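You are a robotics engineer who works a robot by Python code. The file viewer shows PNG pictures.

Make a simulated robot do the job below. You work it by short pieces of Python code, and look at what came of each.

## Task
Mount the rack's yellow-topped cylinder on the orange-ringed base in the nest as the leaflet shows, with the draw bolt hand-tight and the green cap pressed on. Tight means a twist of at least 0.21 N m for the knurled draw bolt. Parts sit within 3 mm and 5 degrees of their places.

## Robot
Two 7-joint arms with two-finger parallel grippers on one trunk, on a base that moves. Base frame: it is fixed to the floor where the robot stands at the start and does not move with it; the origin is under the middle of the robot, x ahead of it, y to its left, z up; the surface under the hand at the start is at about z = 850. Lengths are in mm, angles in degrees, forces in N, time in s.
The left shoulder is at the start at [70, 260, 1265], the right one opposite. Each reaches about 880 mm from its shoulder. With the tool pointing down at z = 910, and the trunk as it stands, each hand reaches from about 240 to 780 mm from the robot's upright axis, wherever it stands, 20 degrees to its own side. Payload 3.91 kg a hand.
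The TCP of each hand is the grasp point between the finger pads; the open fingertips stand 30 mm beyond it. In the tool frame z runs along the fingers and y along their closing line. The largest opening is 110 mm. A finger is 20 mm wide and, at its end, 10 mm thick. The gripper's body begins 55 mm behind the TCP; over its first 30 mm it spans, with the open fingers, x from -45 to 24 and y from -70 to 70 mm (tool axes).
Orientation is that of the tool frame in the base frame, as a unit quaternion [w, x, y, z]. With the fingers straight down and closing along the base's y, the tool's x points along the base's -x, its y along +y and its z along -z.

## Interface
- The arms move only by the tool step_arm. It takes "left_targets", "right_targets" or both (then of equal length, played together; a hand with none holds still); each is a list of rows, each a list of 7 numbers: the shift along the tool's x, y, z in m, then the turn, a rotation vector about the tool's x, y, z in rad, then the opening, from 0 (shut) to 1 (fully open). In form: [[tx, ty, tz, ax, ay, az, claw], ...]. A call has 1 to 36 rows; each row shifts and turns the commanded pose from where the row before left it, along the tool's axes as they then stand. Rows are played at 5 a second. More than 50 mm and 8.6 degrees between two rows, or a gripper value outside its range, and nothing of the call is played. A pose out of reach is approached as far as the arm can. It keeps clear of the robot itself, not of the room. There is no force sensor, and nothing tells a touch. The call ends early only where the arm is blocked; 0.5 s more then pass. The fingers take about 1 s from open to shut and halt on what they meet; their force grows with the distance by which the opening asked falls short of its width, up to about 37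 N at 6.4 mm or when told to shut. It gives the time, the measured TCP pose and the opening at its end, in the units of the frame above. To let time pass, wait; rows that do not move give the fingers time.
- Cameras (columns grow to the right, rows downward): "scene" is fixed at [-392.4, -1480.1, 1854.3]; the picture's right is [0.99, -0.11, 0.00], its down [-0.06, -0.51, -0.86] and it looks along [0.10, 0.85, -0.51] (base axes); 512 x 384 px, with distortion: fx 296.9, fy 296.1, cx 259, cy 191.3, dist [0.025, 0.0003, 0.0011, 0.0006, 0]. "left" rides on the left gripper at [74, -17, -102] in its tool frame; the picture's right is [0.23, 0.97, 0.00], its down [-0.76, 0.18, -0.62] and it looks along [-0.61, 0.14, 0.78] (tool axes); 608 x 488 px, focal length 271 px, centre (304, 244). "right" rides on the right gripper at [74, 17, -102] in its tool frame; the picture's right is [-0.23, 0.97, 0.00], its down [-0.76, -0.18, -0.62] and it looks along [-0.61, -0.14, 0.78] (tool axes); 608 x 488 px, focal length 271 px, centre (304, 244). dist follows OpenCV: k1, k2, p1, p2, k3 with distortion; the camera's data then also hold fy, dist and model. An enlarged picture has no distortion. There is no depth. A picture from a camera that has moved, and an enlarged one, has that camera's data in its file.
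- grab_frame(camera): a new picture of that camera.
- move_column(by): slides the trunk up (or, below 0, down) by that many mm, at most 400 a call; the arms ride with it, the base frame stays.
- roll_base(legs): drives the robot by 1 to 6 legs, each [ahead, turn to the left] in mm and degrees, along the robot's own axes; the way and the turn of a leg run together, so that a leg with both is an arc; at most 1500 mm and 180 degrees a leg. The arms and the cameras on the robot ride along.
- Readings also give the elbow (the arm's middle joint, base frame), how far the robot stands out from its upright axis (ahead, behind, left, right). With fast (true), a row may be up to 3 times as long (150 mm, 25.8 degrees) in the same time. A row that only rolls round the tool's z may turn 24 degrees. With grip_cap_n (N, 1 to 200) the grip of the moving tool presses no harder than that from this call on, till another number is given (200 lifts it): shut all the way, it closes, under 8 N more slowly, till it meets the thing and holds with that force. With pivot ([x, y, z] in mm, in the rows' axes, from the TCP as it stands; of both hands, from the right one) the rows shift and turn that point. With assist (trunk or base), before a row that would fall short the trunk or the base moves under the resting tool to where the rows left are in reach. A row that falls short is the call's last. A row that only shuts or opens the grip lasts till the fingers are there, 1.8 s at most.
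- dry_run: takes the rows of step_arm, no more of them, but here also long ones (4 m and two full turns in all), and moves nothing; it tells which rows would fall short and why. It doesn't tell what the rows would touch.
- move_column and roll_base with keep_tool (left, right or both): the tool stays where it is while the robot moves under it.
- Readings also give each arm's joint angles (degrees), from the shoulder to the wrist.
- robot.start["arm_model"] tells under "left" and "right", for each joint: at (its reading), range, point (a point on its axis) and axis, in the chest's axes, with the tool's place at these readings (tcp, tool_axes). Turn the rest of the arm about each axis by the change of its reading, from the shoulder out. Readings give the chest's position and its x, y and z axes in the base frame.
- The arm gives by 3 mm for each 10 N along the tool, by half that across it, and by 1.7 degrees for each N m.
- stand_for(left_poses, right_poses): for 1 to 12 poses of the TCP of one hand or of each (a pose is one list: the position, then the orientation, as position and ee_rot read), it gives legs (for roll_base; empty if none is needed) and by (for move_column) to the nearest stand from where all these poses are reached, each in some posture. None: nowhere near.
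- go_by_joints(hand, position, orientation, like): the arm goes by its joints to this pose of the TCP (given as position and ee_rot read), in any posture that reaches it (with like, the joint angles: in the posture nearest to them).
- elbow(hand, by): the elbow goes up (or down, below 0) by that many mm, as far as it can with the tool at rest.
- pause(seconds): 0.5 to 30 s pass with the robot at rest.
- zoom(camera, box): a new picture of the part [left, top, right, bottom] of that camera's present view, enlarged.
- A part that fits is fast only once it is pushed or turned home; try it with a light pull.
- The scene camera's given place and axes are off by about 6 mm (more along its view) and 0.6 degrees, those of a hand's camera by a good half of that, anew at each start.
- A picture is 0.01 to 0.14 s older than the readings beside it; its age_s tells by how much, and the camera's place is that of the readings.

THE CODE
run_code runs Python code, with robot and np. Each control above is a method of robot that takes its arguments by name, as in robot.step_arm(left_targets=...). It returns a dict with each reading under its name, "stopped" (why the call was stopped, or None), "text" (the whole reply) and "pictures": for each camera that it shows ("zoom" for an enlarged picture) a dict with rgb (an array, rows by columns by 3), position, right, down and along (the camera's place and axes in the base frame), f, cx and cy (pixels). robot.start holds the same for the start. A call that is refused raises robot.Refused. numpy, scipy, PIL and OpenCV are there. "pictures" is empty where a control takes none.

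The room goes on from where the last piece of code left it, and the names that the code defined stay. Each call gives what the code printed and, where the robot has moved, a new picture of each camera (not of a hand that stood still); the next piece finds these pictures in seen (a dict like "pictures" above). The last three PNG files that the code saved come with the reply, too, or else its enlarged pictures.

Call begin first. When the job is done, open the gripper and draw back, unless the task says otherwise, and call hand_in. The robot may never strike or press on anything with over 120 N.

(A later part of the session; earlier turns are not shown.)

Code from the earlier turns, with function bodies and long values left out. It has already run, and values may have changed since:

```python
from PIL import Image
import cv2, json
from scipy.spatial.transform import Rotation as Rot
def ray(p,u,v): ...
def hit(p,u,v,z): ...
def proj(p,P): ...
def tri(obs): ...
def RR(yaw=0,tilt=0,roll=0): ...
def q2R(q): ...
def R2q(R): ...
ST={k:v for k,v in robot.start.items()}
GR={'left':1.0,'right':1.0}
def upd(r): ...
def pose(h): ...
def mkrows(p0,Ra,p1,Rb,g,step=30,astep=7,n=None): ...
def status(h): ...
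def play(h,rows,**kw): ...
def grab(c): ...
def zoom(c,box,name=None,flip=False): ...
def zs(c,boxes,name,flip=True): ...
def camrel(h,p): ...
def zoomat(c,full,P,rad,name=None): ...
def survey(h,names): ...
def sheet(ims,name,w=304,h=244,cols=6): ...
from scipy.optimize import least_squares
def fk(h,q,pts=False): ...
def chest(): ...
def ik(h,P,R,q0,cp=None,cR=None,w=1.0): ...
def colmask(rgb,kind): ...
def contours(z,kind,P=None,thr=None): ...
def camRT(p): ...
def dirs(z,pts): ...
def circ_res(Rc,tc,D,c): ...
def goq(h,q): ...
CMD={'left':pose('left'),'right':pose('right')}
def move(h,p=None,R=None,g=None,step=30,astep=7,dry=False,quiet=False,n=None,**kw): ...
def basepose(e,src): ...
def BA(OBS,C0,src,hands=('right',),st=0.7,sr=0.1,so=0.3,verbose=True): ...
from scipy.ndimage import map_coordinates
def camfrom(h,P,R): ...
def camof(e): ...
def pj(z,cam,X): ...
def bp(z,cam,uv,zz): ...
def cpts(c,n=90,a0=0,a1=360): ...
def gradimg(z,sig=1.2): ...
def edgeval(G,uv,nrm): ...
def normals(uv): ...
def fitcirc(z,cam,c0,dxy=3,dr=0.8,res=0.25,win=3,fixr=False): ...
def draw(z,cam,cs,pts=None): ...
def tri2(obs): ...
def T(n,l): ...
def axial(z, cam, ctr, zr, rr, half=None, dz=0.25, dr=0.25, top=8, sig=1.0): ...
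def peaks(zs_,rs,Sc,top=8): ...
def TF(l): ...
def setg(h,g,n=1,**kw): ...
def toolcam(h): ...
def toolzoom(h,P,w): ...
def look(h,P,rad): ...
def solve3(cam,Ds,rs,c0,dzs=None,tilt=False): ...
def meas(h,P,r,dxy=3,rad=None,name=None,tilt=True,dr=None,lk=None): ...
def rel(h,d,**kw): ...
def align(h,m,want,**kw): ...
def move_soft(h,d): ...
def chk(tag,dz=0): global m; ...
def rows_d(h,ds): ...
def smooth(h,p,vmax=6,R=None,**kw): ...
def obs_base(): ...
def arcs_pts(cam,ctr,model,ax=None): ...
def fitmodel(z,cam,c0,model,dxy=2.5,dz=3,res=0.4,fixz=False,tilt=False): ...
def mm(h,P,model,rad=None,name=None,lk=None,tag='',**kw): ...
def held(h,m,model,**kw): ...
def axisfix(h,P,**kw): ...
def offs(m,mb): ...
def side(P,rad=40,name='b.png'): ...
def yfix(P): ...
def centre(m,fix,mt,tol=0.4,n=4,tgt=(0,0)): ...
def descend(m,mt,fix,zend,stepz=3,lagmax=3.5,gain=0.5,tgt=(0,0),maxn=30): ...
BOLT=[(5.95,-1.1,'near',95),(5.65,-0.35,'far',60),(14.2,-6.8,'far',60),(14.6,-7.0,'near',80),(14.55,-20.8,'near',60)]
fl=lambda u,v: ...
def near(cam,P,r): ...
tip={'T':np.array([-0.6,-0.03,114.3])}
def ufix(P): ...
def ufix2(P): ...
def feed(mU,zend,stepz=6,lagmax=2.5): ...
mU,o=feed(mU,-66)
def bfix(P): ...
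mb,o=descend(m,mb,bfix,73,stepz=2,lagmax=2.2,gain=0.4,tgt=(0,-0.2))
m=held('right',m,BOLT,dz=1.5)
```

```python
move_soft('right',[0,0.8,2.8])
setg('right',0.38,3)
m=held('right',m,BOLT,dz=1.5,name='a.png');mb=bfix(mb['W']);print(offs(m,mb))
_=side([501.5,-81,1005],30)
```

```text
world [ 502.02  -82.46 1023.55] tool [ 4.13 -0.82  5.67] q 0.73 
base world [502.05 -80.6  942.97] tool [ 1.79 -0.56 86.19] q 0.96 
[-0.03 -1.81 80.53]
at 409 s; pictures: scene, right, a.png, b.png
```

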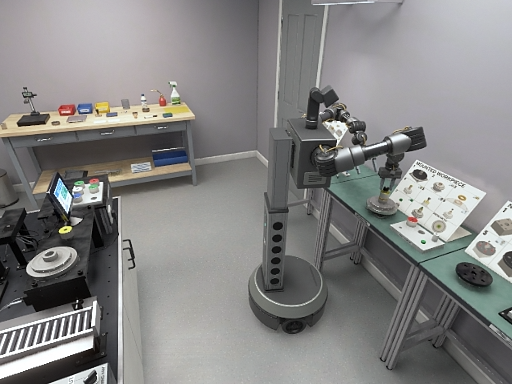

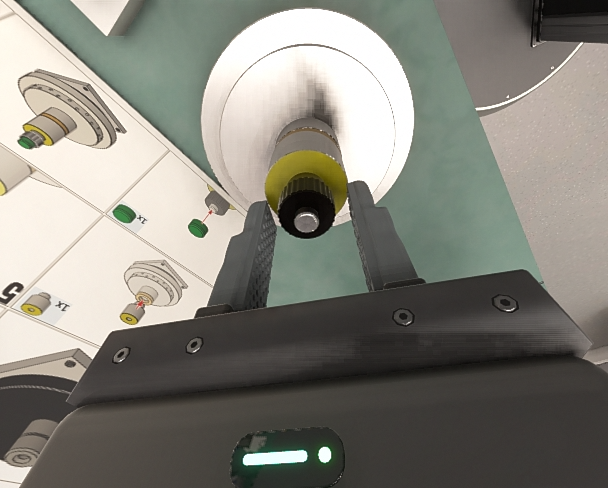

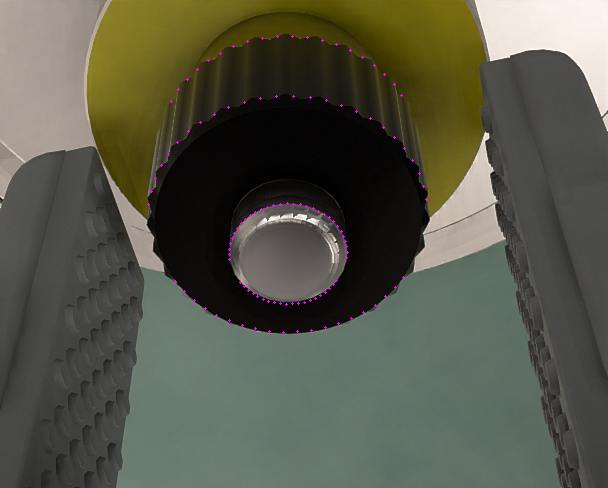

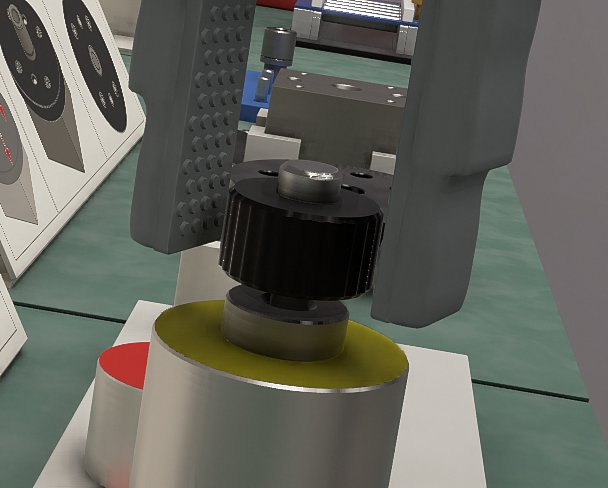

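```python
def roll(h,deg,per=20,dz=0):
    """deg>0: clockwise seen from above (about tool +z, which points down)"""
    n=int(np.ceil(abs(deg)/per));p,R=CMD[h]
    rows=[[0,0,-dz/n/1000,0,0,float(np.radians(deg/n)),float(GR[h])] for i in range(n)]
    r=play(h,rows);CMD[h]=(p+R[:,2]*(-dz),R@Rot.from_euler('z',deg,degrees=True).as_matrix())
    pm,Rm=pose(h);ea=np.degrees(Rot.from_matrix(Rm@CMD[h][1].T).as_rotvec())
    print('roll',deg,'err',pm-CMD[h][0],ea,'j',ST[h+'_joint angles'],r['stopped'])
    if r['stopped'] or np.linalg.norm(ea)>4: print(r['text'][:400]);raise RuntimeError('roll short')
def knob(**kw):
    global m
    m=mm('right',m['W'],BOLT,dz=1.5,dxy=3,tag='knob',**kw);return m
def knobcentre(zt=6.5,n=3,tol=0.45):
    for it in range(n+1):
        knob()
        if (np.hypot(*m['T'][:2])<tol and abs(m['T'][2]-zt)<1.2) or it==n: break
        d=m['tp'][1]@(m['T']-[0,0,zt]);rel('right',d*0.85,quiet=True)
def teeth(m):
    z,cam,tp=m['lk'];g=cv2.GaussianBlur(z['rgb'].astype(np.float32).sum(2),(0,0),0.8)
    t=np.radians(np.arange(-50,50,0.25));out=[]
    for dz_,rr in((-20.8,(14.3,14.55,14.8)),):
        v=0
        for r in rr:
            X=np.c_[m['T'][0]+r*np.cos(t+0.22),m['T'][1]+r*np.sin(t+0.22),np.full(len(t),m['T'][2]-dz_)]
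            uv=pj(z,toolcam('right'),X);v=v+map_coordinates(g,[uv[:,1]-.5,uv[:,0]-.5],order=1)
        v=v-np.polyval(np.polyfit(t,v,3),t);v=v*np.hanning(len(t))
        c={k:np.sum(v*np.exp(-1j*k*(t+0.22))) for k in range(20,37)}
    return c
def gauge(name=None):
    z,cam,tp=look('left',[501.5,-81,1005],30)
    if name: Image.fromarray(z['rgb'][::-1,::-1]).save(name)
    return z,cam
move('right',R=RR(80),quiet=True)
knobcentre()
c=teeth(m);print({k:int(abs(v)) for k,v in c.items()})
G0=gauge()
roll('right',-130);knob();roll('right',-120);knob(name='a.png')
```

```text
knob world [ 501.67  -82.84 1022.48] tool [ 4.19 -0.67  5.59] q 0.72 
knob world [ 501.59  -82.67 1023.16] tool [ 0.72 -0.08  7.25] q 0.67 
knob world [ 500.73  -82.96 1023.39] tool [0.97 0.09 5.95] q 0.76 
knob world [ 500.52  -81.85 1023.23] tool [-0.8  -0.57  6.6 ] q 0.75 
{20: 1186, 21: 1374, 22: 1264, 23: 759, 24: 160, 25: 1388, 26: 2758, 27: 4022, 28: 4941, 29: 5335, 30: 5142, 31: 4428, 32: 3372, 33: 2214, 34: 1180, 35: 432, 36: 82}
roll -130 err [-1.7   0.9  -0.64] [-0.06  0.22  0.02] j [117.3, 5.2, -128.0, 103.0, -50.3, 19.5, -24.8] None
knob world [ 503.13  -80.9  1024.25] tool [ 2.52 -0.31  5.17] q 0.60 
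roll -120 err [-1.    2.3  -0.54] [ 0.11 -0.03  0.34] j [117.9, 5.1, -128.6, 103.3, -49.4, 19.5, -144.5] None
knob world [ 500.73  -80.67 1024.29] tool [1.31 1.44 5.32] q 0.62
at 418 s; pictures: scene, right, a.png
```

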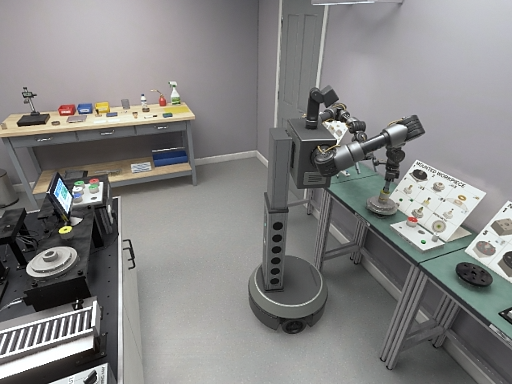

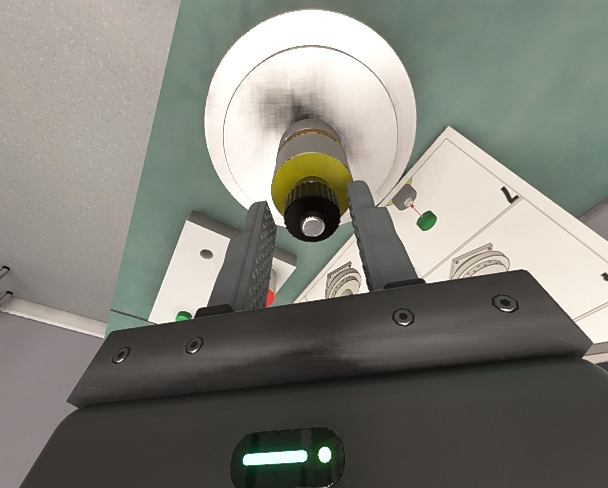

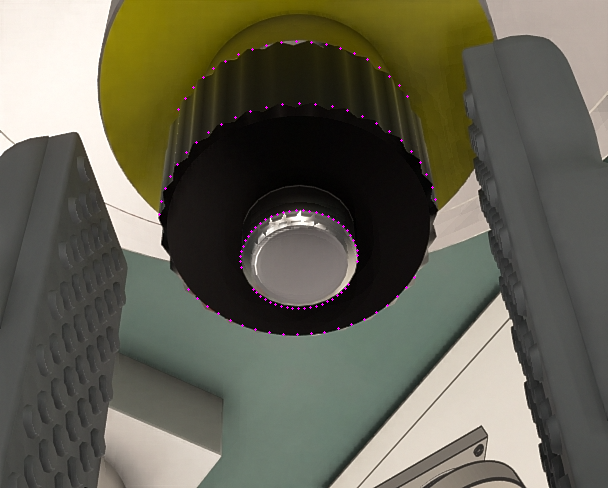

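```python
BOLT=[(r*1.014,dz*1.014,s,h) for r,dz,s,h in BOLT]
m['W']=np.array([501.7,-81.6,1022.3])
knobcentre(zt=7.5,tol=0.6)
G0=gauge('b.png')
setg('right',0.30);setg('right',0.0,3,grip_cap_n=18);status('right')
knob();ph0=np.angle(teeth(m)[29])
move_soft('right',[0,0,-1.5])
roll('right',100,per=12);knob();print('slip',np.degrees(np.angle(teeth(m)[29]*np.exp(-1j*ph0)))/29)
roll('right',100,per=12);knob();print('slip',np.degrees(np.angle(teeth(m)[29]*np.exp(-1j*ph0)))/29)
move_soft('right',[0,0,-0.6])
roll('right',100,per=12);knob(name='a.png');print('slip',np.degrees(np.angle(teeth(m)[29]*np.exp(-1j*ph0)))/29)
setg('right',0.38,3)
roll('right',-50);G1=gauge('c.png')
```

```text
knob world [ 501.94  -81.68 1021.98] tool [-0.21  1.18  7.62] q 0.62 
knob world [ 502.23  -82.18 1021.71] tool [ 0.37 -0.33  8.52] q 0.75 
right p [ 501.5  -82.  1029.1] yaw -30.1 z [-0.002, 0.001, -1.0] gap 29.3 j [117.8, 4.9, -128.6, 102.9, -49.5, 19.9, -144.3] t 422.1 stop None
knob world [ 501.76  -82.11 1021.15] tool [-0.22 -0.18  8.28] q 0.69 
roll 100 err [-1.56  1.12  0.46] [ 0.05 -0.1   0.31] j [110.5, 9.1, -116.4, 101.5, -63.5, 15.4, -49.0] None
knob world [ 500.97  -82.   1021.12] tool [ 0.06 -0.12  7.71] q 0.66 
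slip 0.5403045324058292
roll 100 err [-1.66  0.22  1.16] [ 0.06 -0.15 -0.05] j [106.1, 10.7, -108.9, 100.5, -71.6, 12.6, 49.2] None
knob world [ 501.06  -82.84 1021.36] tool [ 0.21 -0.1   7.48] q 0.63 
slip 0.20365380519255238
roll 100 err [-1.46  0.22  1.46] [-0.22 -0.06  0.02] j [105.5, 10.6, -108.6, 100.1, -72.0, 12.3, 148.8] None
knob world [ 501.79  -82.94 1020.4 ] tool [-0.25 -0.18  8.26] q 0.69 
slip 0.016526487794741578
roll -50 err [-0.76  0.62 -0.04] [-0.09 -0.07  0.18] j [109.6, 9.4, -114.9, 101.4, -65.2, 14.8, 100.7] None
at 434 s; pictures: scene, right, b.png, a.png, c.png
```

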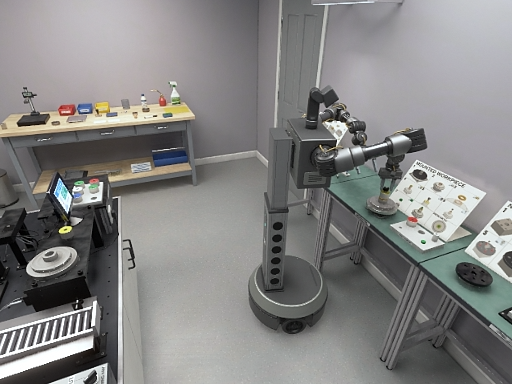

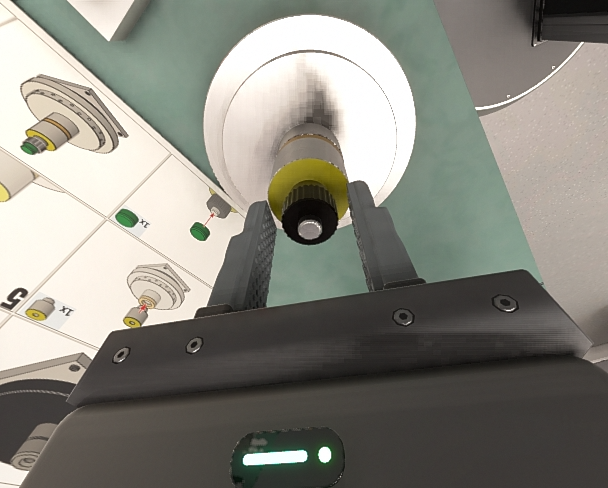

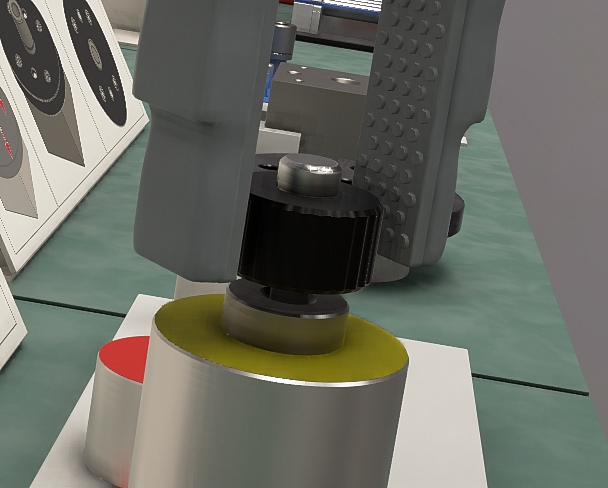

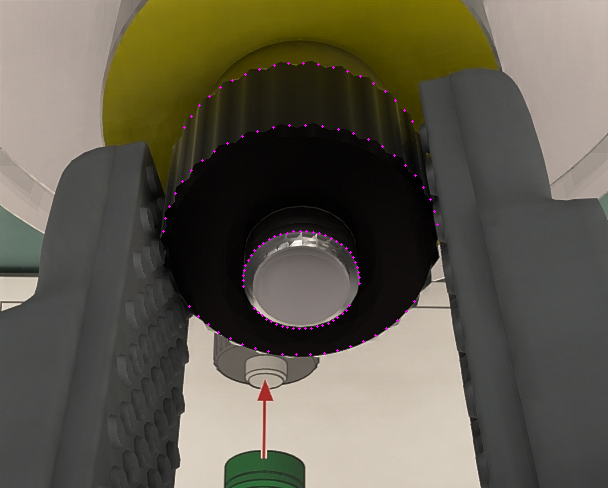

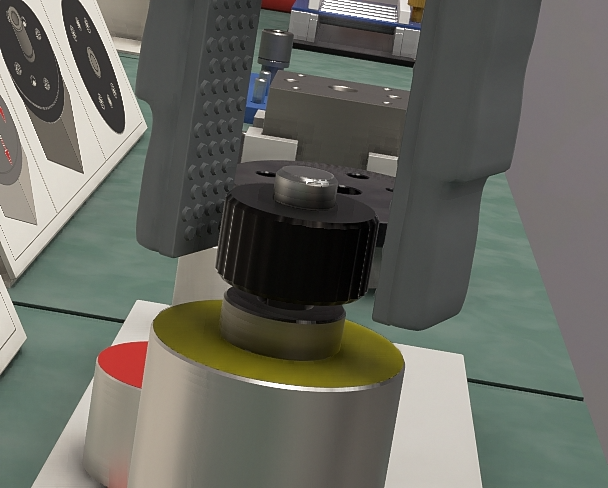

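```python
def gapof(G):
    z,cam=G
    W,q,im,_=fitmodel(z,cam,[501.5,-78.6,986.5],[(24.5,0,'near',110)],dxy=3,dz=1.5)
    zs_,rs,Sc=axial(z,cam,W,(W[2]+24,W[2]+38),(5.6,5.7),half=None,dr=0.2,dz=0.05,sig=1.2)
    # stud top: far edge; knob: lower near edge
    G_=gradimg(z,1.2);best=[]
    for r,side_,half,rg in((14.8,'near',25,(5,16)),(14.4,'near',25,(19,31))):
        zz=np.arange(rg[0],rg[1],0.05);X,Y=arcs_pts(cam,W,[(r,0,side_,half)]*3);sc=[]
        for a in zz:
            uv=pj(z,cam,X+W+[0,0,a]);sc.append(edgeval(G_,uv,np.tile([0,1.],(len(uv),1))).mean())
        best.append(round(zz[int(np.argmax(sc))],2))
    return W,best
print(gapof(G0),gapof(G1))
def stroke(cap=18,parts=(100,100,100),back=300,first=False):
    roll('right',-back)
    knobcentre(zt=7.5,tol=0.7,n=2)
    setg('right',0.30);setg('right',0.0,2,grip_cap_n=cap)
    knob();ph0=np.angle(teeth(m)[29]);sl=[]
    for a in parts:
        move_soft('right',[0,0,-a/360*1.25-0.1])
        roll('right',a,per=14);knob();sl.append(round(np.degrees(np.angle(teeth(m)[29]*np.exp(-1j*ph0)))/29,2))
    print('SLIP',sl,'gap',ST['right_finger_gap'])
    setg('right',0.38,2)
stroke(back=250)
roll('right',-50);G=gauge('c.png');print('GAUGE',gapof(G))
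```

```text
(array([501.87, -78.49, 987.22]), [np.float64(8.5), np.float64(27.8)]) (array([501.77, -78.32, 986.62]), [np.float64(8.5), np.float64(26.75)])
roll -250 err [-0.96  0.92 -0.94] [-0.19  0.17  0.2 ] j [117.6, 4.7, -129.0, 102.9, -49.1, 19.6, -144.7] None
knob world [ 501.13  -81.44 1020.69] tool [0.96 0.28 5.77] q 0.63 
knob world [ 501.18  -82.01 1021.27] tool [0.01 0.49 6.9 ] q 0.64 
knob world [ 501.13  -81.94 1021.38] tool [ 0.31 -0.05  6.6 ] q 0.64 
roll 100 err [-0.88 -0.2  -0.46] [ 0.15 -0.06 -0.1 ] j [109.8, 9.3, -115.4, 101.4, -64.5, 15.0, -48.9] None
knob world [ 501.53  -82.   1021.85] tool [ 0.54 -0.01  6.17] q 0.56 
roll 100 err [-0.88 -0.5  -0.41] [ 0.06 -0.15 -0.05] j [107.1, 10.4, -110.6, 100.8, -69.7, 13.2, 49.8] None
knob world [ 501.64  -83.03 1021.21] tool [ 0.41 -0.04  6.37] q 0.58 
roll 100 err [-0.38  0.8  -0.47] [-0.11 -0.03 -0.09] j [106.9, 10.2, -110.8, 100.7, -69.7, 13.0, 150.0] None
knob world [ 500.84  -81.74 1020.5 ] tool [ 0.25 -0.05  6.68] q 0.65 
SLIP [np.float64(0.42), np.float64(0.29), np.float64(0.19)] gap 29.0
roll -50 err [-1.28  1.3   0.33] [ 0.07 -0.09  0.02] j [110.0, 9.1, -115.5, 101.5, -64.5, 15.0, 101.2] None
GAUGE (array([501.13, -78.79, 986.99]), [np.float64(8.45), np.float64(25.7)])
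at 452 s; pictures: scene, c.png
```

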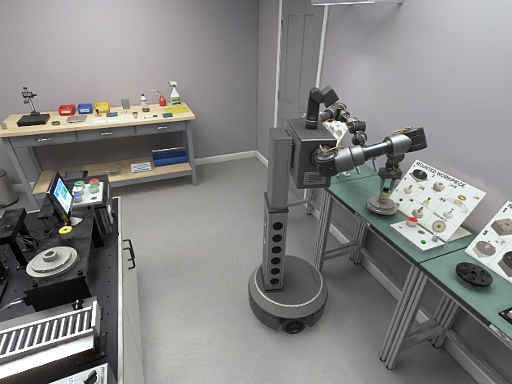

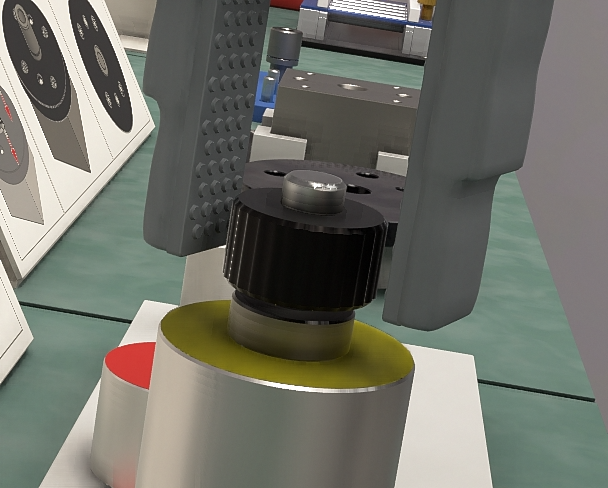

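```python
for k in range(3):
    stroke(back=250)
    roll('right',-50);G=gauge('c.png');g=gapof(G);print('GAUGE',g)
```

```text
roll -250 err [-1.28  1.    0.53] [-0.06 -0.22 -0.02] j [118.4, 4.2, -130.0, 103.5, -47.7, 19.5, -143.6] None
knob world [ 501.62  -81.31 1020.07] tool [-0.49  0.39  7.67] q 0.65 
knob world [ 501.23  -81.31 1020.72] tool [ 0.02 -0.    7.11] q 0.61 
roll 100 err [-0.28  0.7  -0.02] [ 0.05 -0.1  -0.2 ] j [110.9, 8.6, -117.5, 101.7, -62.3, 15.3, -48.0] None
knob world [ 502.    -81.99 1020.03] tool [-0.12 -0.04  7.23] q 0.57 
roll 100 err [-0.28  0.2   0.03] [-0.1  -0.21  0.1 ] j [106.4, 10.3, -110.0, 100.5, -70.6, 12.7, 49.5] None
knob world [ 501.76  -82.22 1019.39] tool [-0.12 -0.06  7.3 ] q 0.62 
roll 100 err [-0.38  0.8  -0.32] [-0.19 -0.17 -0.09] j [106.4, 10.3, -110.0, 100.6, -70.6, 12.7, 149.7] None
knob world [ 501.8   -81.1  1017.89] tool [-0.7  -0.2   8.21] q 0.66 
SLIP [np.float64(0.48), np.float64(0.39), np.float64(0.3)] gap 29.1
roll -50 err [-0.58  0.9  -0.62] [-0.09 -0.07  0.34] j [110.0, 9.0, -116.0, 101.4, -64.1, 15.0, 100.9] None
GAUGE (array([501.36, -78.58, 986.49]), [np.float64(8.5), np.float64(24.65)])
roll -250 err [-1.18  1.6  -0.82] [ 0.22 -0.06  0.09] j [118.2, 4.3, -129.9, 103.3, -47.7, 19.5, -143.9] None
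knob world [ 500.57  -81.68 1017.82] tool [-0.51 -0.27  7.96] q 0.67 
knob world [ 501.17  -81.7  1017.95] tool [-0.01 -0.07  7.41] q 0.71 
roll 100 err [ 0.52  0.8  -1.18] [-0.15  0.06 -0.05] j [110.7, 8.6, -117.2, 101.6, -62.8, 15.3, -48.1] None
knob world [ 502.2  -81.6 1017.9] tool [ 0.31 -0.02  6.84] q 0.56 
roll 100 err [-0.18  1.4  -0.03] [ 0.1   0.21 -0.31] j [106.5, 10.3, -110.4, 100.5, -70.1, 13.0, 49.8] None
knob world [ 501.77  -82.01 1019.38] tool [ 0.32 -0.05  6.86] q 0.59 
roll 100 err [0.02 1.4  0.02] [-0.11 -0.03  0.02] j [106.4, 10.3, -110.5, 100.5, -70.0, 12.7, 149.5] None
knob world [ 501.94  -81.02 1017.75] tool [ 0.3  -0.08  6.92] q 0.61 
SLIP [np.float64(0.46), np.float64(0.28), np.float64(-0.27)] gap 29.2
roll -50 err [-1.98  0.   -0.08] [0.   0.   0.34] j [109.4, 9.3, -115.2, 101.5, -64.9, 14.6, 100.9] None
GAUGE (array([501.24, -78.37, 987.  ]), [np.float64(8.5), np.float64(23.6)])
roll -250 err [-1.38 -0.1  -0.28] [ 0.08 -0.14  0.57] j [117.9, 4.4, -129.7, 103.5, -48.1, 19.1, -144.2] None
knob world [ 501.96  -81.92 1017.4 ] tool [-0.65  1.27  7.3 ] q 0.62 
knob world [ 502.    -80.93 1017.49] tool [ 0.69 -0.09  7.25] q 0.68 
knob world [ 501.59  -81.67 1018.18] tool [-0.24 -0.06  7.21] q 0.62 
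roll 100 err [-0.89  0.44 -0.71] [0.06 0.15 0.05] j [110.7, 8.6, -117.3, 101.2, -62.7, 15.7, -48.7] None
knob world [ 502.41  -81.7  1018.28] tool [0.13 0.   6.58] q 0.58 
roll 100 err [-0.49 -0.16  0.24] [ 0.15  0.06 -0.05] j [105.4, 10.6, -109.3, 100.0, -71.2, 12.2, 49.0] None
knob world [ 502.5   -82.87 1017.92] tool [-0.12 -0.01  6.94] q 0.56 
roll 100 err [0.01 1.14 0.39] [-0.11 -0.03  0.49] j [105.9, 10.3, -109.5, 100.1, -71.1, 12.6, 148.6] None
knob world [ 501.72  -81.77 1016.83] tool [ 1.57 -0.03  7.2 ] q 0.67 
SLIP [np.float64(0.23), np.float64(0.42), np.float64(0.28)] gap 29.3
roll -50 err [ 0.31  1.54 -0.51] [-0.16  0.01  0.02] j [108.4, 9.3, -114.2, 100.7, -66.1, 14.0, 100.4] None
GAUGE (array([501.2 , -77.94, 986.7 ]), [np.float64(8.25), np.float64(30.65)])
at 504 s; pictures: scene, right, c.png
```

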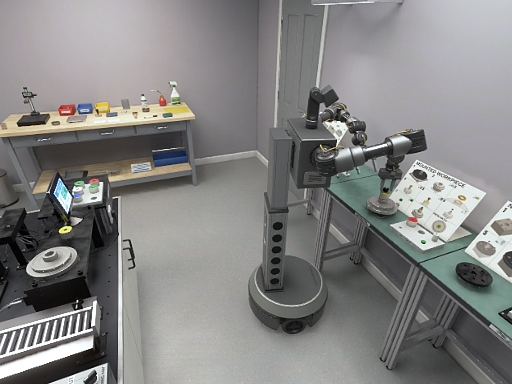

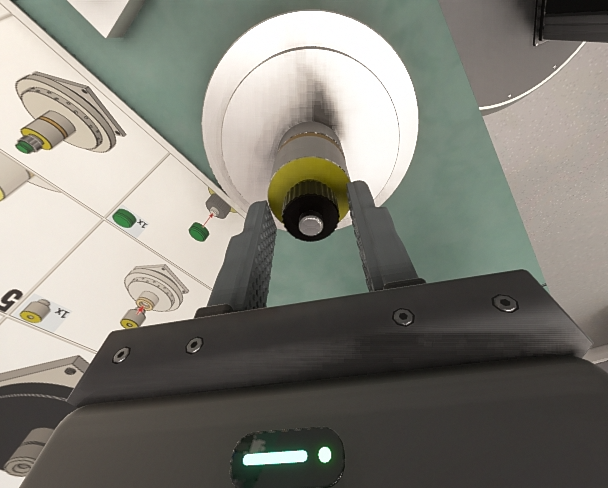

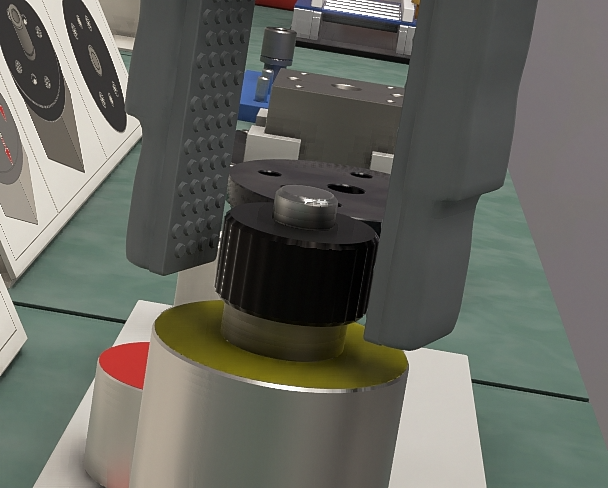

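```python
roll('right',-250)
knobcentre(zt=7.5,tol=0.6,n=3)
setg('right',0.30);setg('right',0.0,2,grip_cap_n=18)
knob();ph=np.angle(teeth(m)[29]);tot=0;ns=0
for k in range(10):
    if k%3==0: move_soft('right',[0,0,-0.3])
    roll('right',31,per=8);tot+=31;knob(name='a.png');p2=np.angle(teeth(m)[29]);s=np.degrees(np.angle(np.exp(1j*(p2-ph))))/29;ph=p2
    print('>>> turned',tot,'slip %.2f'%s,'gap',ST['right_finger_gap'])
    if abs(s)>1.2: ns+=1
    if ns>=2 or abs(m['T'][0])>3: break
G=gauge('c.png')
```

```text
roll -250 err [ 0.01  1.84 -0.01] [ 0.11 -0.03  0.09] j [117.2, 4.5, -128.9, 102.7, -49.2, 19.0, -144.4] None
knob world [ 501.21  -81.6  1016.61] tool [-0.4  -1.64  8.08] q 0.68 
knob world [ 501.68  -81.92 1017.54] tool [0.37 0.65 7.05] q 0.63 
knob world [ 501.5   -81.56 1016.62] tool [-0.2  -0.47  7.21] q 0.62 
knob world [ 501.84  -82.32 1016.97] tool [ 0.28 -0.07  7.68] q 0.62 
roll 31 err [-1.49  1.59  0.7 ] [-0.16 -0.04  0.74] j [114.8, 6.1, -124.7, 102.4, -54.3, 17.7, -115.5] None
knob world [ 501.04  -81.59 1016.98] tool [-0.22 -0.03  6.97] q 0.57 
>>> turned 31 slip 6.11 gap 29.5
roll 31 err [-1.19  1.79  0.4 ] [0.   0.   0.54] j [112.3, 7.6, -120.5, 101.8, -59.0, 16.3, -85.9] None
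knob world [ 502.36  -81.18 1017.88] tool [-0.26  0.    6.57] q 0.65 
>>> turned 62 slip 3.15 gap 28.9
at 516 s; pictures: scene, right, a.png, c.png
```

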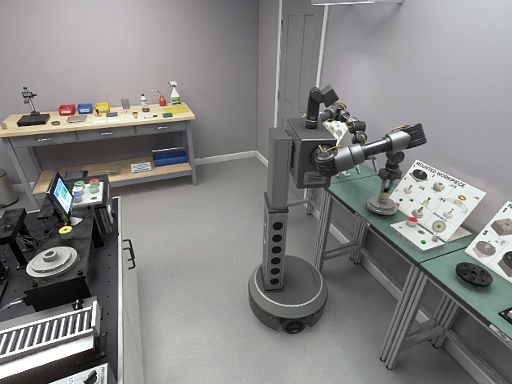

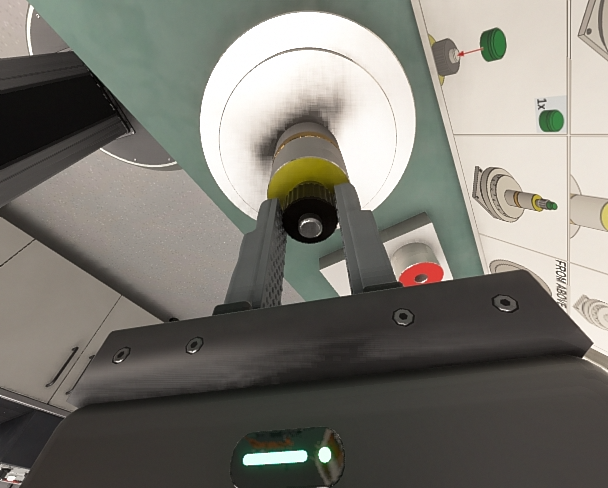

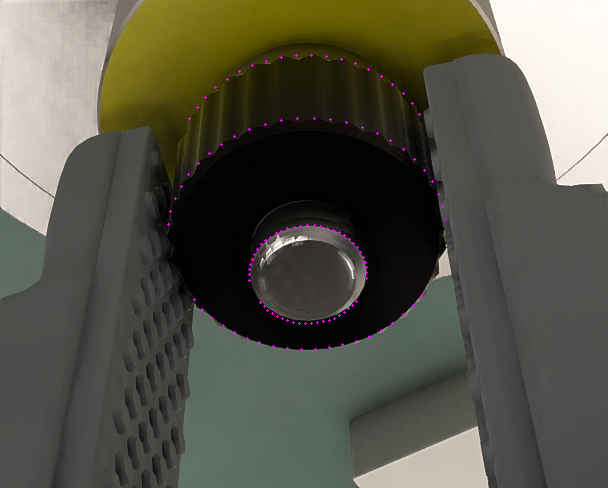

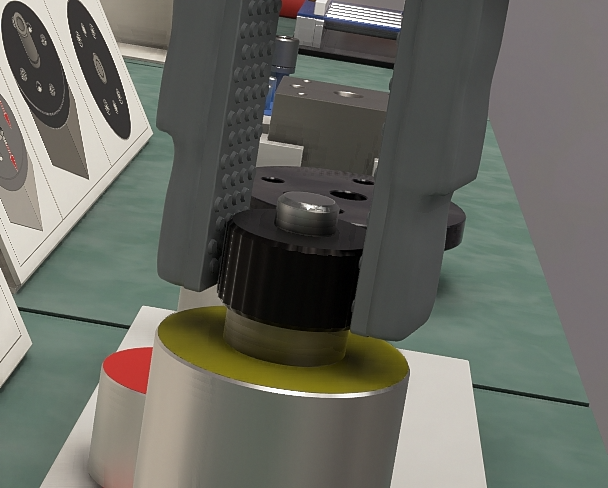

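```python
def yawerr():
    return np.degrees(Rot.from_matrix(m['tp'][1]@CMD['right'][1].T).as_rotvec())[2]
def rollq(deg):
    p,R=CMD['right'];n=int(np.ceil(abs(deg)/4))
    play('right',[[0,0,0,0,0,float(np.radians(deg/n)),float(GR['right'])]]*n);CMD['right']=(p,R@Rot.from_euler('z',deg,degrees=True).as_matrix())
import io,contextlib
def qk():
    with contextlib.redirect_stdout(io.StringIO()): knob()
setg('right',0.38,2)
knobcentre(zt=7.5,tol=0.6,n=2)
base_err=[]
for k in range(5):
    rollq(3);qk();base_err.append(yawerr())
print('free-running yaw error',np.array(base_err))
knobcentre(zt=7.5,tol=0.6,n=2)
setg('right',0.30);setg('right',0.0,3,grip_cap_n=30)
qk();ph=np.angle(teeth(m)[29]);tot=0;slip=0;print('gap',ST['right_finger_gap'],m['T'],yawerr())
for k in range(14):
    rollq(3);tot+=3;qk();p2=np.angle(teeth(m)[29]);s=np.degrees(np.angle(np.exp(1j*(p2-ph))))/29;ph=p2;slip+=s
    print('turned',tot,'slip %.2f total %.2f'%(s,slip),'yawerr %.2f'%yawerr(),'T',m['T'],'gap',ST['right_finger_gap'])
    if abs(slip)>12 or abs(m['T'][0])>3: break
```

```text
knob world [ 502.32  -81.44 1017.49] tool [-0.63 -0.18  6.81] q 0.65 
knob world [ 502.33  -81.32 1017.  ] tool [ 0.29 -0.26  6.64] q 0.65 
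free-running yaw error [0.01 0.15 0.13 0.03 0.05]
knob world [ 501.16  -82.44 1017.14] tool [ 0.81 -0.43  6.33] q 0.61 
knob world [ 502.39  -81.23 1017.59] tool [-0.11  0.6   7.14] q 0.67 
knob world [ 502.49  -82.03 1017.58] tool [-0.39  0.34  7.69] q 0.62 
gap 29.0 [-0.64  0.02  7.54] -0.005436998826394696
turned 3 slip 0.23 total 0.23 yawerr 0.61 T [-0.62  0.01  7.6 ] gap 29.0
turned 6 slip 0.98 total 1.22 yawerr 0.48 T [-0.7  -0.08  8.06] gap 29.0
turned 9 slip 0.09 total 1.31 yawerr 0.44 T [-0.45 -0.01  7.74] gap 29.0
turned 12 slip 0.22 total 1.52 yawerr 0.53 T [-0.89 -0.11  8.42] gap 29.0
turned 15 slip -0.00 total 1.52 yawerr 0.76 T [-0.59 -0.07  8.03] gap 29.0
turned 18 slip 0.64 total 2.16 yawerr 0.68 T [-0.9  -0.12  8.75] gap 29.0
turned 21 slip 1.17 total 3.33 yawerr 0.48 T [-0.93 -0.1   8.71] gap 29.0
turned 24 slip 0.07 total 3.40 yawerr 0.39 T [-0.76 -0.06  8.41] gap 29.0
turned 27 slip 0.47 total 3.87 yawerr 0.49 T [-0.42 -0.04  7.82] gap 29.0
turned 30 slip -0.01 total 3.87 yawerr 0.61 T [ 0.02 -0.    7.39] gap 29.0
turned 33 slip 0.58 total 4.45 yawerr 0.51 T [0.06 0.03 7.47] gap 29.0
turned 36 slip 1.98 total 6.43 yawerr 0.45 T [0.47 0.02 7.39] gap 29.0
turned 39 slip 2.18 total 8.61 yawerr 0.37 T [ 0.07 -0.07  8.08] gap 29.0
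turned 42 slip 2.09 total 10.71 yawerr 0.43 T [ 0.11 -0.02  7.44] gap 29.1
at 543 s; pictures: scene, right, 1102_zoom.png, 1105_zoom.png, 1108_zoom.png
```

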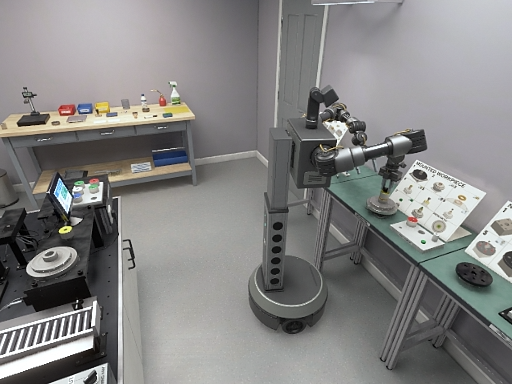

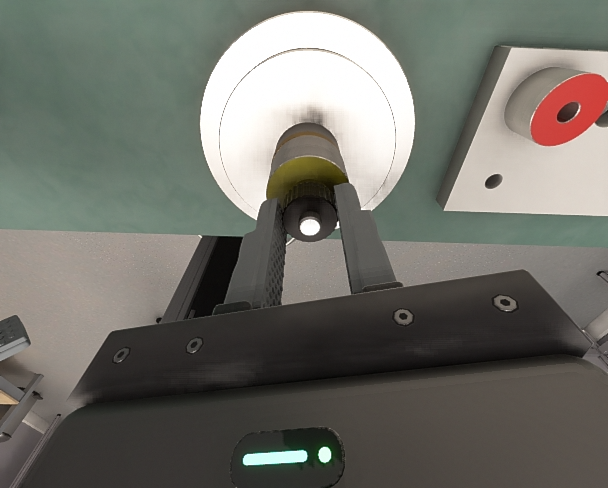

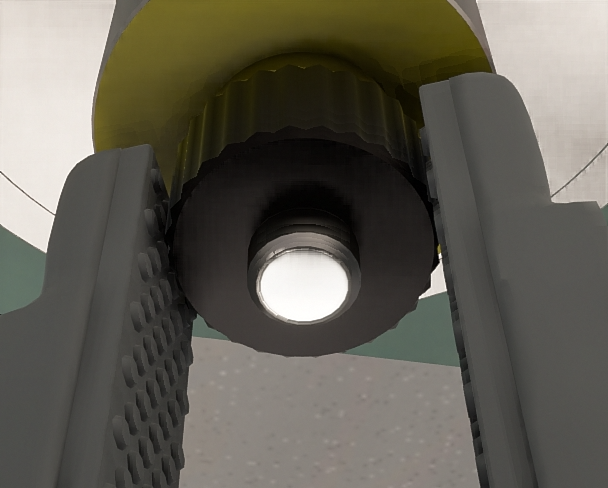

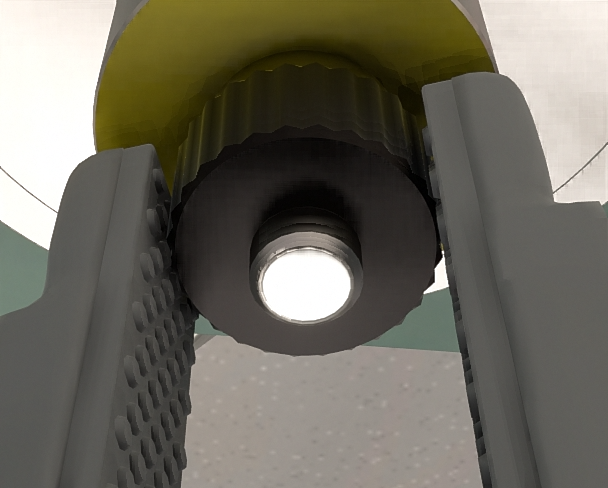

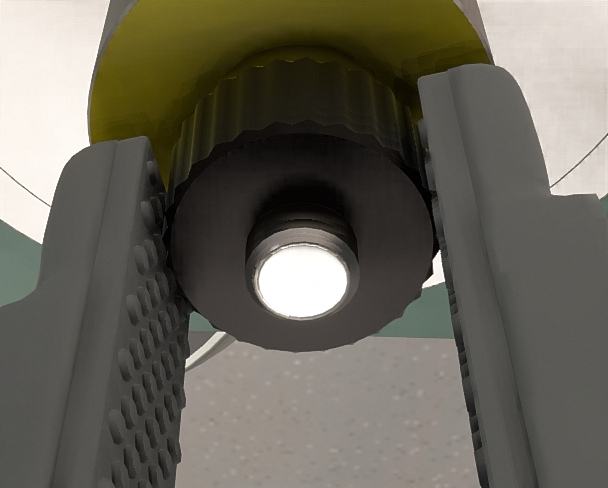

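```python
import glob,os
fs=sorted(glob.glob('*_zoom.png'),key=lambda f:int(f.split('_')[0]))[-15:]
print(fs,os.getcwd())
ims=[]
for f in fs:
    a=np.array(Image.open(f).convert('RGB'));g=a.astype(float)
    ims.append(np.clip((g[30:190,150:460]/255)**0.5*330,0,255).astype(np.uint8))
sheet(ims,'a.png',465,240,4)
```

```text
[] /workdir/runs/start0
Traceback (most recent call last):
  File "code88", line 9, in <module>
    sheet(ims,'a.png',465,240,4)
    ~~~~~^^^^^^^^^^^^^^^^^^^^^^^
  File "code10", line 28, in sheet
    Image.fromarray(np.vstack([np.hstack(ims[i:i+cols]) for i in range(0,len(ims),cols)])).save(name)
                    ~~~~~~~~~^^^^^^^^^^^^^^^^^^^^^^^^^^^^^^^^^^^^^^^^^^^^^^^^^^^^^^^^^^^^
ValueError: need at least one array to concatenate
at 543 s; pictures: none, as the robot has not moved
```

```python
def strip(m):
    z=m['z'];t=np.radians(np.arange(-55,55,0.125))+0.22;rows=[]
    for dz_ in np.arange(5,24,0.25):
        X=np.c_[m['T'][0]+14.7*np.cos(t),m['T'][1]+14.7*np.sin(t),np.full(len(t),m['T'][2]+dz_)]
        rows.append(pj(z,toolcam('right'),X))
    U=np.array(rows).astype(np.float32)-0.5
    s=cv2.remap(z['rgb'],U[...,0],U[...,1],cv2.INTER_LINEAR)
    return np.clip((s/255.)**0.5*330,0,255).astype(np.uint8)
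setg('right',0.38,2)
roll('right',95);knobcentre(zt=7.5,tol=0.6,n=3)
be=[]
for k in range(3):
    rollq(3);qk();be.append(yawerr())
print('free',np.array(be))
knobcentre(zt=7.5,tol=0.6,n=2)
setg('right',0.30);setg('right',0.0,3,grip_cap_n=200)
qk();ph=np.angle(teeth(m)[29]);tot=0;slip=0;print('gap',ST['right_finger_gap'],m['T'],yawerr());STR=[strip(m)]
for k in range(12):
    rollq(3);tot+=3;qk();p2=np.angle(teeth(m)[29]);s=np.degrees(np.angle(np.exp(1j*(p2-ph))))/29;ph=p2;slip+=s;STR.append(strip(m))
    print('turned',tot,'slip %.2f total %.2f'%(s,slip),'yawerr %.2f'%yawerr(),'T',m['T'],'gap',ST['right_finger_gap'],'j7',ST['right_joint angles'][6])
    if abs(slip)>14 or abs(m['T'][0])>3: break
Image.fromarray(np.vstack(STR)).save('a.png')
```

```text
roll 95 err [-1.24  0.79 -0.79] [ 0.1  -0.06 -0.01] j [107.2, 10.3, -111.4, 100.8, -68.8, 13.2, 63.9] None
knob world [ 501.45  -82.34 1016.42] tool [-0.09 -0.01  8.6 ] q 0.62 
free [ 0.1  -0.05  0.08]
knob world [ 501.78  -82.49 1017.26] tool [0.84 0.71 7.27] q 0.57 
knob world [ 501.38  -82.94 1017.99] tool [ 0.39 -0.34  8.05] q 0.62 
gap 28.9 [0.38 0.05 7.91] 0.15783108806013466
turned 3 slip 1.64 total 1.64 yawerr 0.67 T [-0.28 -0.06  8.25] gap 28.9 j7 74.7
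turned 6 slip 2.26 total 3.90 yawerr 0.42 T [-0.42 -0.02  8.16] gap 28.9 j7 77.7
turned 9 slip 2.06 total 5.96 yawerr 0.45 T [0.1  0.07 7.63] gap 28.9 j7 80.6
turned 12 slip 1.96 total 7.92 yawerr 0.62 T [-0.37 -0.06  8.35] gap 28.8 j7 83.5
turned 15 slip 2.20 total 10.11 yawerr 0.53 T [ 0.01 -0.03  8.2 ] gap 28.8 j7 86.9
turned 18 slip 1.93 total 12.04 yawerr 0.51 T [-0.    0.07  7.68] gap 28.8 j7 89.9
turned 21 slip 0.47 total 12.52 yawerr 0.47 T [0.01 0.02 7.86] gap 28.9 j7 93.2
turned 24 slip 0.63 total 13.15 yawerr 0.44 T [-0.28 -0.01  8.13] gap 28.9 j7 96.1
turned 27 slip 0.08 total 13.23 yawerr 0.77 T [-0.26 -0.01  8.13] gap 28.9 j7 98.6
turned 30 slip 0.49 total 13.72 yawerr 0.62 T [-0.45 -0.06  8.55] gap 28.9 j7 102.1
turned 33 slip 0.17 total 13.89 yawerr 0.68 T [-0.49 -0.07  8.62] gap 28.9 j7 104.9
turned 36 slip 0.52 total 14.41 yawerr 0.58 T [-0.41 -0.07  8.61] gap 28.9 j7 107.8
at 565 s; pictures: scene, right, a.png
```

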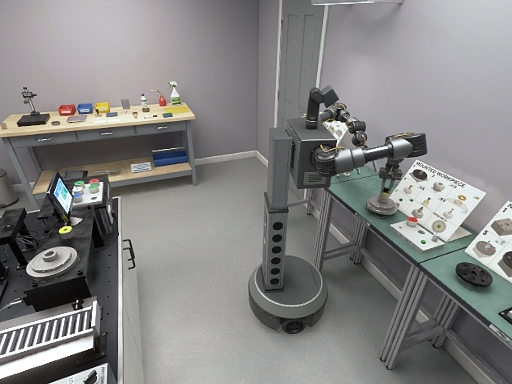

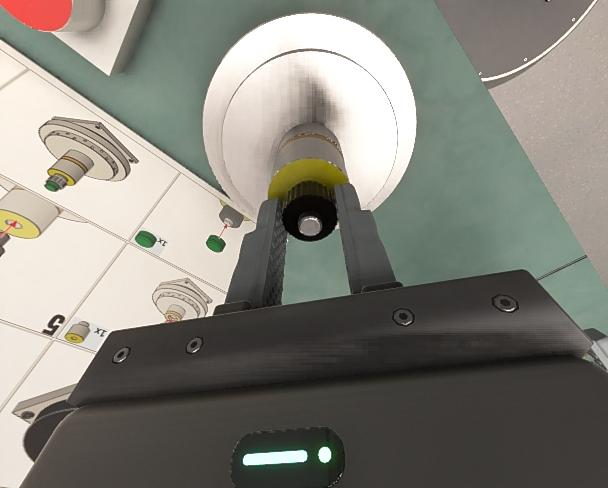

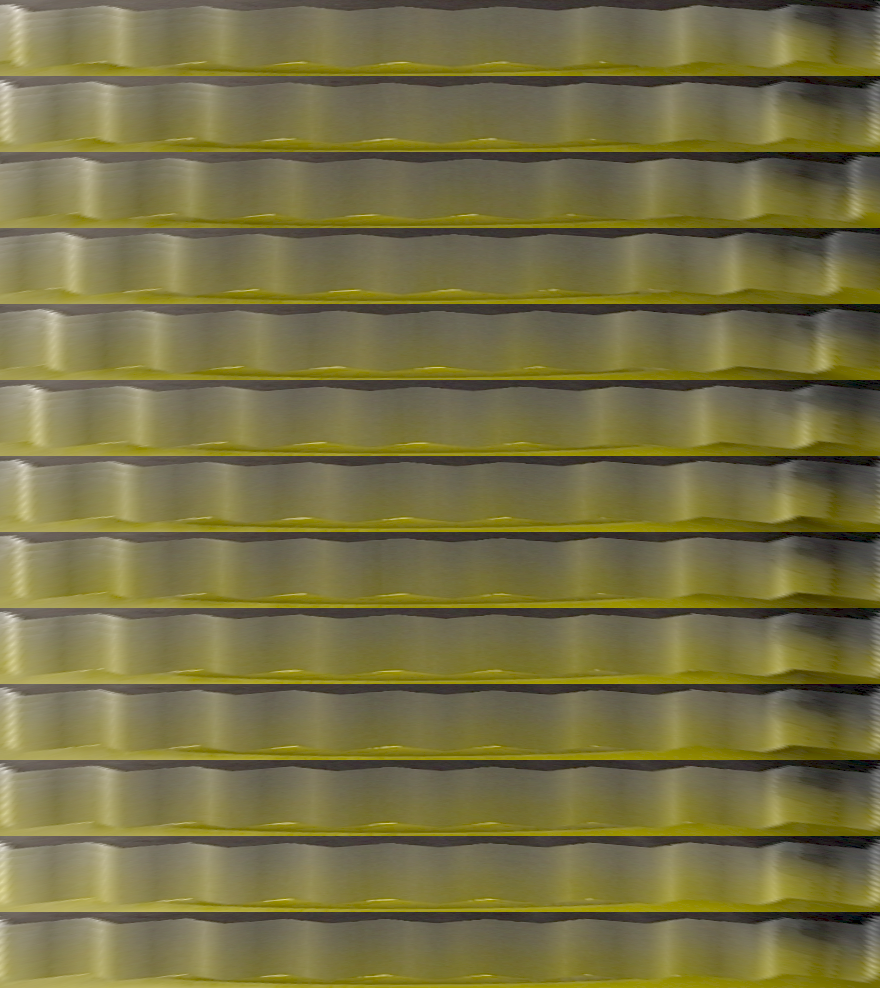

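```python
za=look('left',[501.5,-81,915],95)[0]
ga=gauge()
log=[]
for k in range(5):
    rollq(4);qk();p2=np.angle(teeth(m)[29]);s=np.degrees(np.angle(np.exp(1j*(p2-ph))))/29;ph=p2
    print('slip %.2f'%s,'yawerr %.2f'%yawerr(),'T',m['T'],'gap',ST['right_finger_gap'])
zb=look('left',[501.5,-81,915],95)[0]
Image.fromarray(np.hstack([za['rgb'][::-1,::-1],zb['rgb'][::-1,::-1]])).save('a.png')
```

```text
slip 2.15 yawerr 0.46 T [-0.72 -0.05  8.55] gap 28.9
slip 2.53 yawerr 0.66 T [-0.51 -0.02  8.44] gap 28.9
slip 3.72 yawerr 0.36 T [-0.11 -0.02  8.56] gap 28.9
slip 2.99 yawerr 0.53 T [0.03 0.   8.41] gap 28.9
slip 2.47 yawerr 0.61 T [-0.63 -0.11  8.96] gap 28.8
at 573 s; pictures: scene, right, a.png
```

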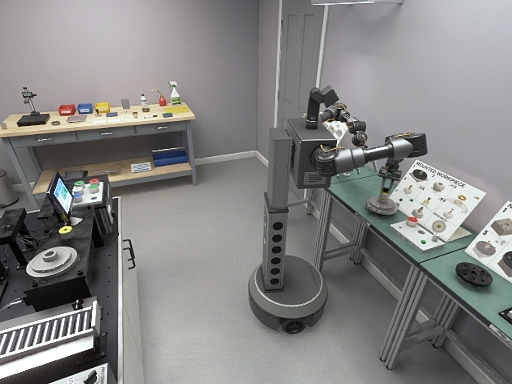

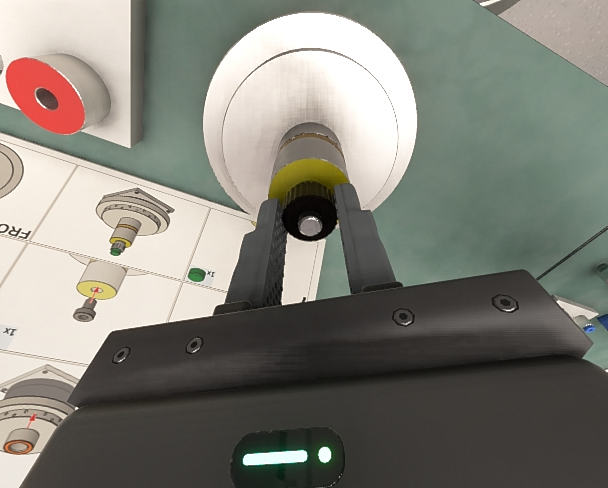

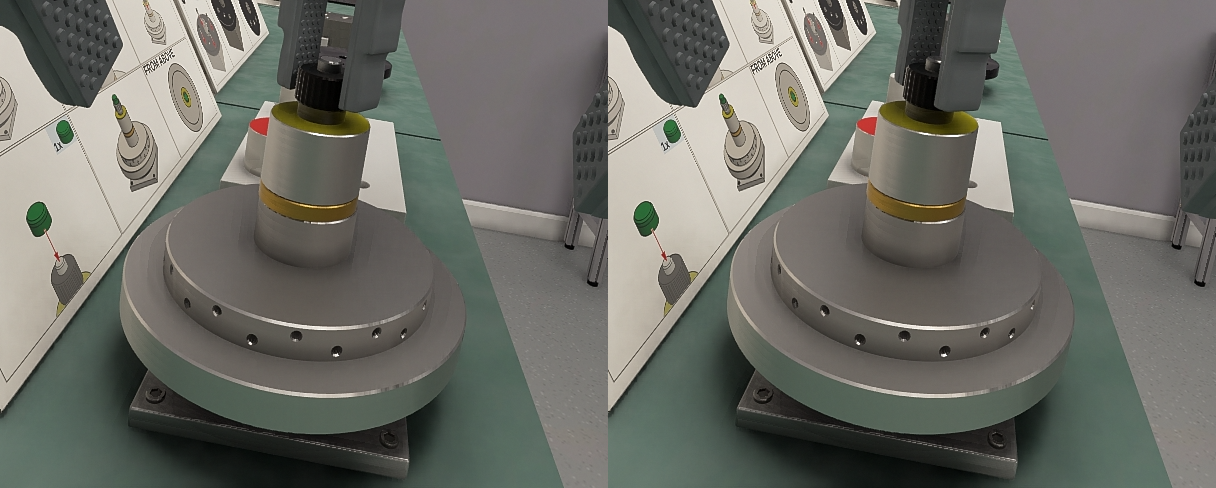

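```python
nB=np.array([0.961,0.276,0]);LP=np.array([593,18,855.]);lean=np.radians(30)
nL=nB*np.cos(lean)-np.array([0,0,1])*np.sin(lean)
def relpose(fa,fb,cam):
    ga=cv2.cvtColor(fa['rgb'],cv2.COLOR_RGB2GRAY);gb=cv2.cvtColor(fb['rgb'],cv2.COLOR_RGB2GRAY)
    mask=np.zeros_like(ga);mask[5:255,5:-5]=255;mask[5:330,5:60]=255;mask[0:320,180:450]=0
    p=cv2.goodFeaturesToTrack(ga,400,0.005,6,mask=mask)
    q,st,er=cv2.calcOpticalFlowPyrLK(ga,gb,p,None,winSize=(15,15),maxLevel=3)
    p=p[st[:,0]==1,0]+.5;q=q[st[:,0]==1,0]+.5
    d=dirs(fa,p)@cam[0].T;o=cam[1]
    tT=(865-o[2])/d[:,2];XT=o+d*tT[:,None];s=(XT-LP)@nB
    tL=((LP-o)@nL)/(d@nL);tF=(150-o[2])/d[:,2]
    t=np.where(s>0,np.where(tL>0,tL,tT),np.where(s>-215,tT,tF));X=o+d*t[:,None]
    ax=np.array([501.7,-81.6,1025])
    def f(x):
        R=Rot.from_rotvec(np.radians(x[:3])).as_matrix()
        return (pj(fa,(R@cam[0],ax+R@(cam[1]-ax)+x[3:]),X)-q).ravel()
    r=least_squares(f,np.zeros(6),loss='cauchy',f_scale=0.15);return r.x,np.median(np.abs(r.fun)),len(p)
def snap():
    upd(robot.pause(seconds=0.5));return grab('right')
f0=snap();cam0=camfrom('right',*pose('right'))
upd(robot.pause(seconds=4));f1=snap();print('wait',relpose(f0,f1,cam0))
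setg('right',0.38,3);f2=snap();print('open',relpose(f1,f2,cam0),ST['right_joint angles'])
qk();print('yawerr',yawerr(),'slip on opening',np.degrees(np.angle(np.exp(1j*(np.angle(teeth(m)[29])-ph))))/29)
roll('right',-25);G=gauge('c.png');print(gapof(G))
```

```text
wait (array([ 0.03,  0.08, -0.17,  0.11,  0.17,  0.55]), np.float64(0.40974537209318385), 129)
open (array([-0.04,  0.44, -0.04, -0.22,  0.46, -1.04]), np.float64(0.12464953638350096), 134) [106.1, 10.6, -109.8, 100.4, -70.6, 12.9, 128.1]
yawerr 0.14648011186235912 slip on opening 0.6447774051495269
roll -25 err [-0.77  2.55 -0.38] [0.09 0.07 0.44] j [108.0, 9.9, -112.8, 101.0, -67.4, 13.8, 103.9] None
(array([501.66, -79.53, 986.54]), [np.float64(8.15), np.float64(30.55)])
at 582 s; pictures: scene, right, c.png
```

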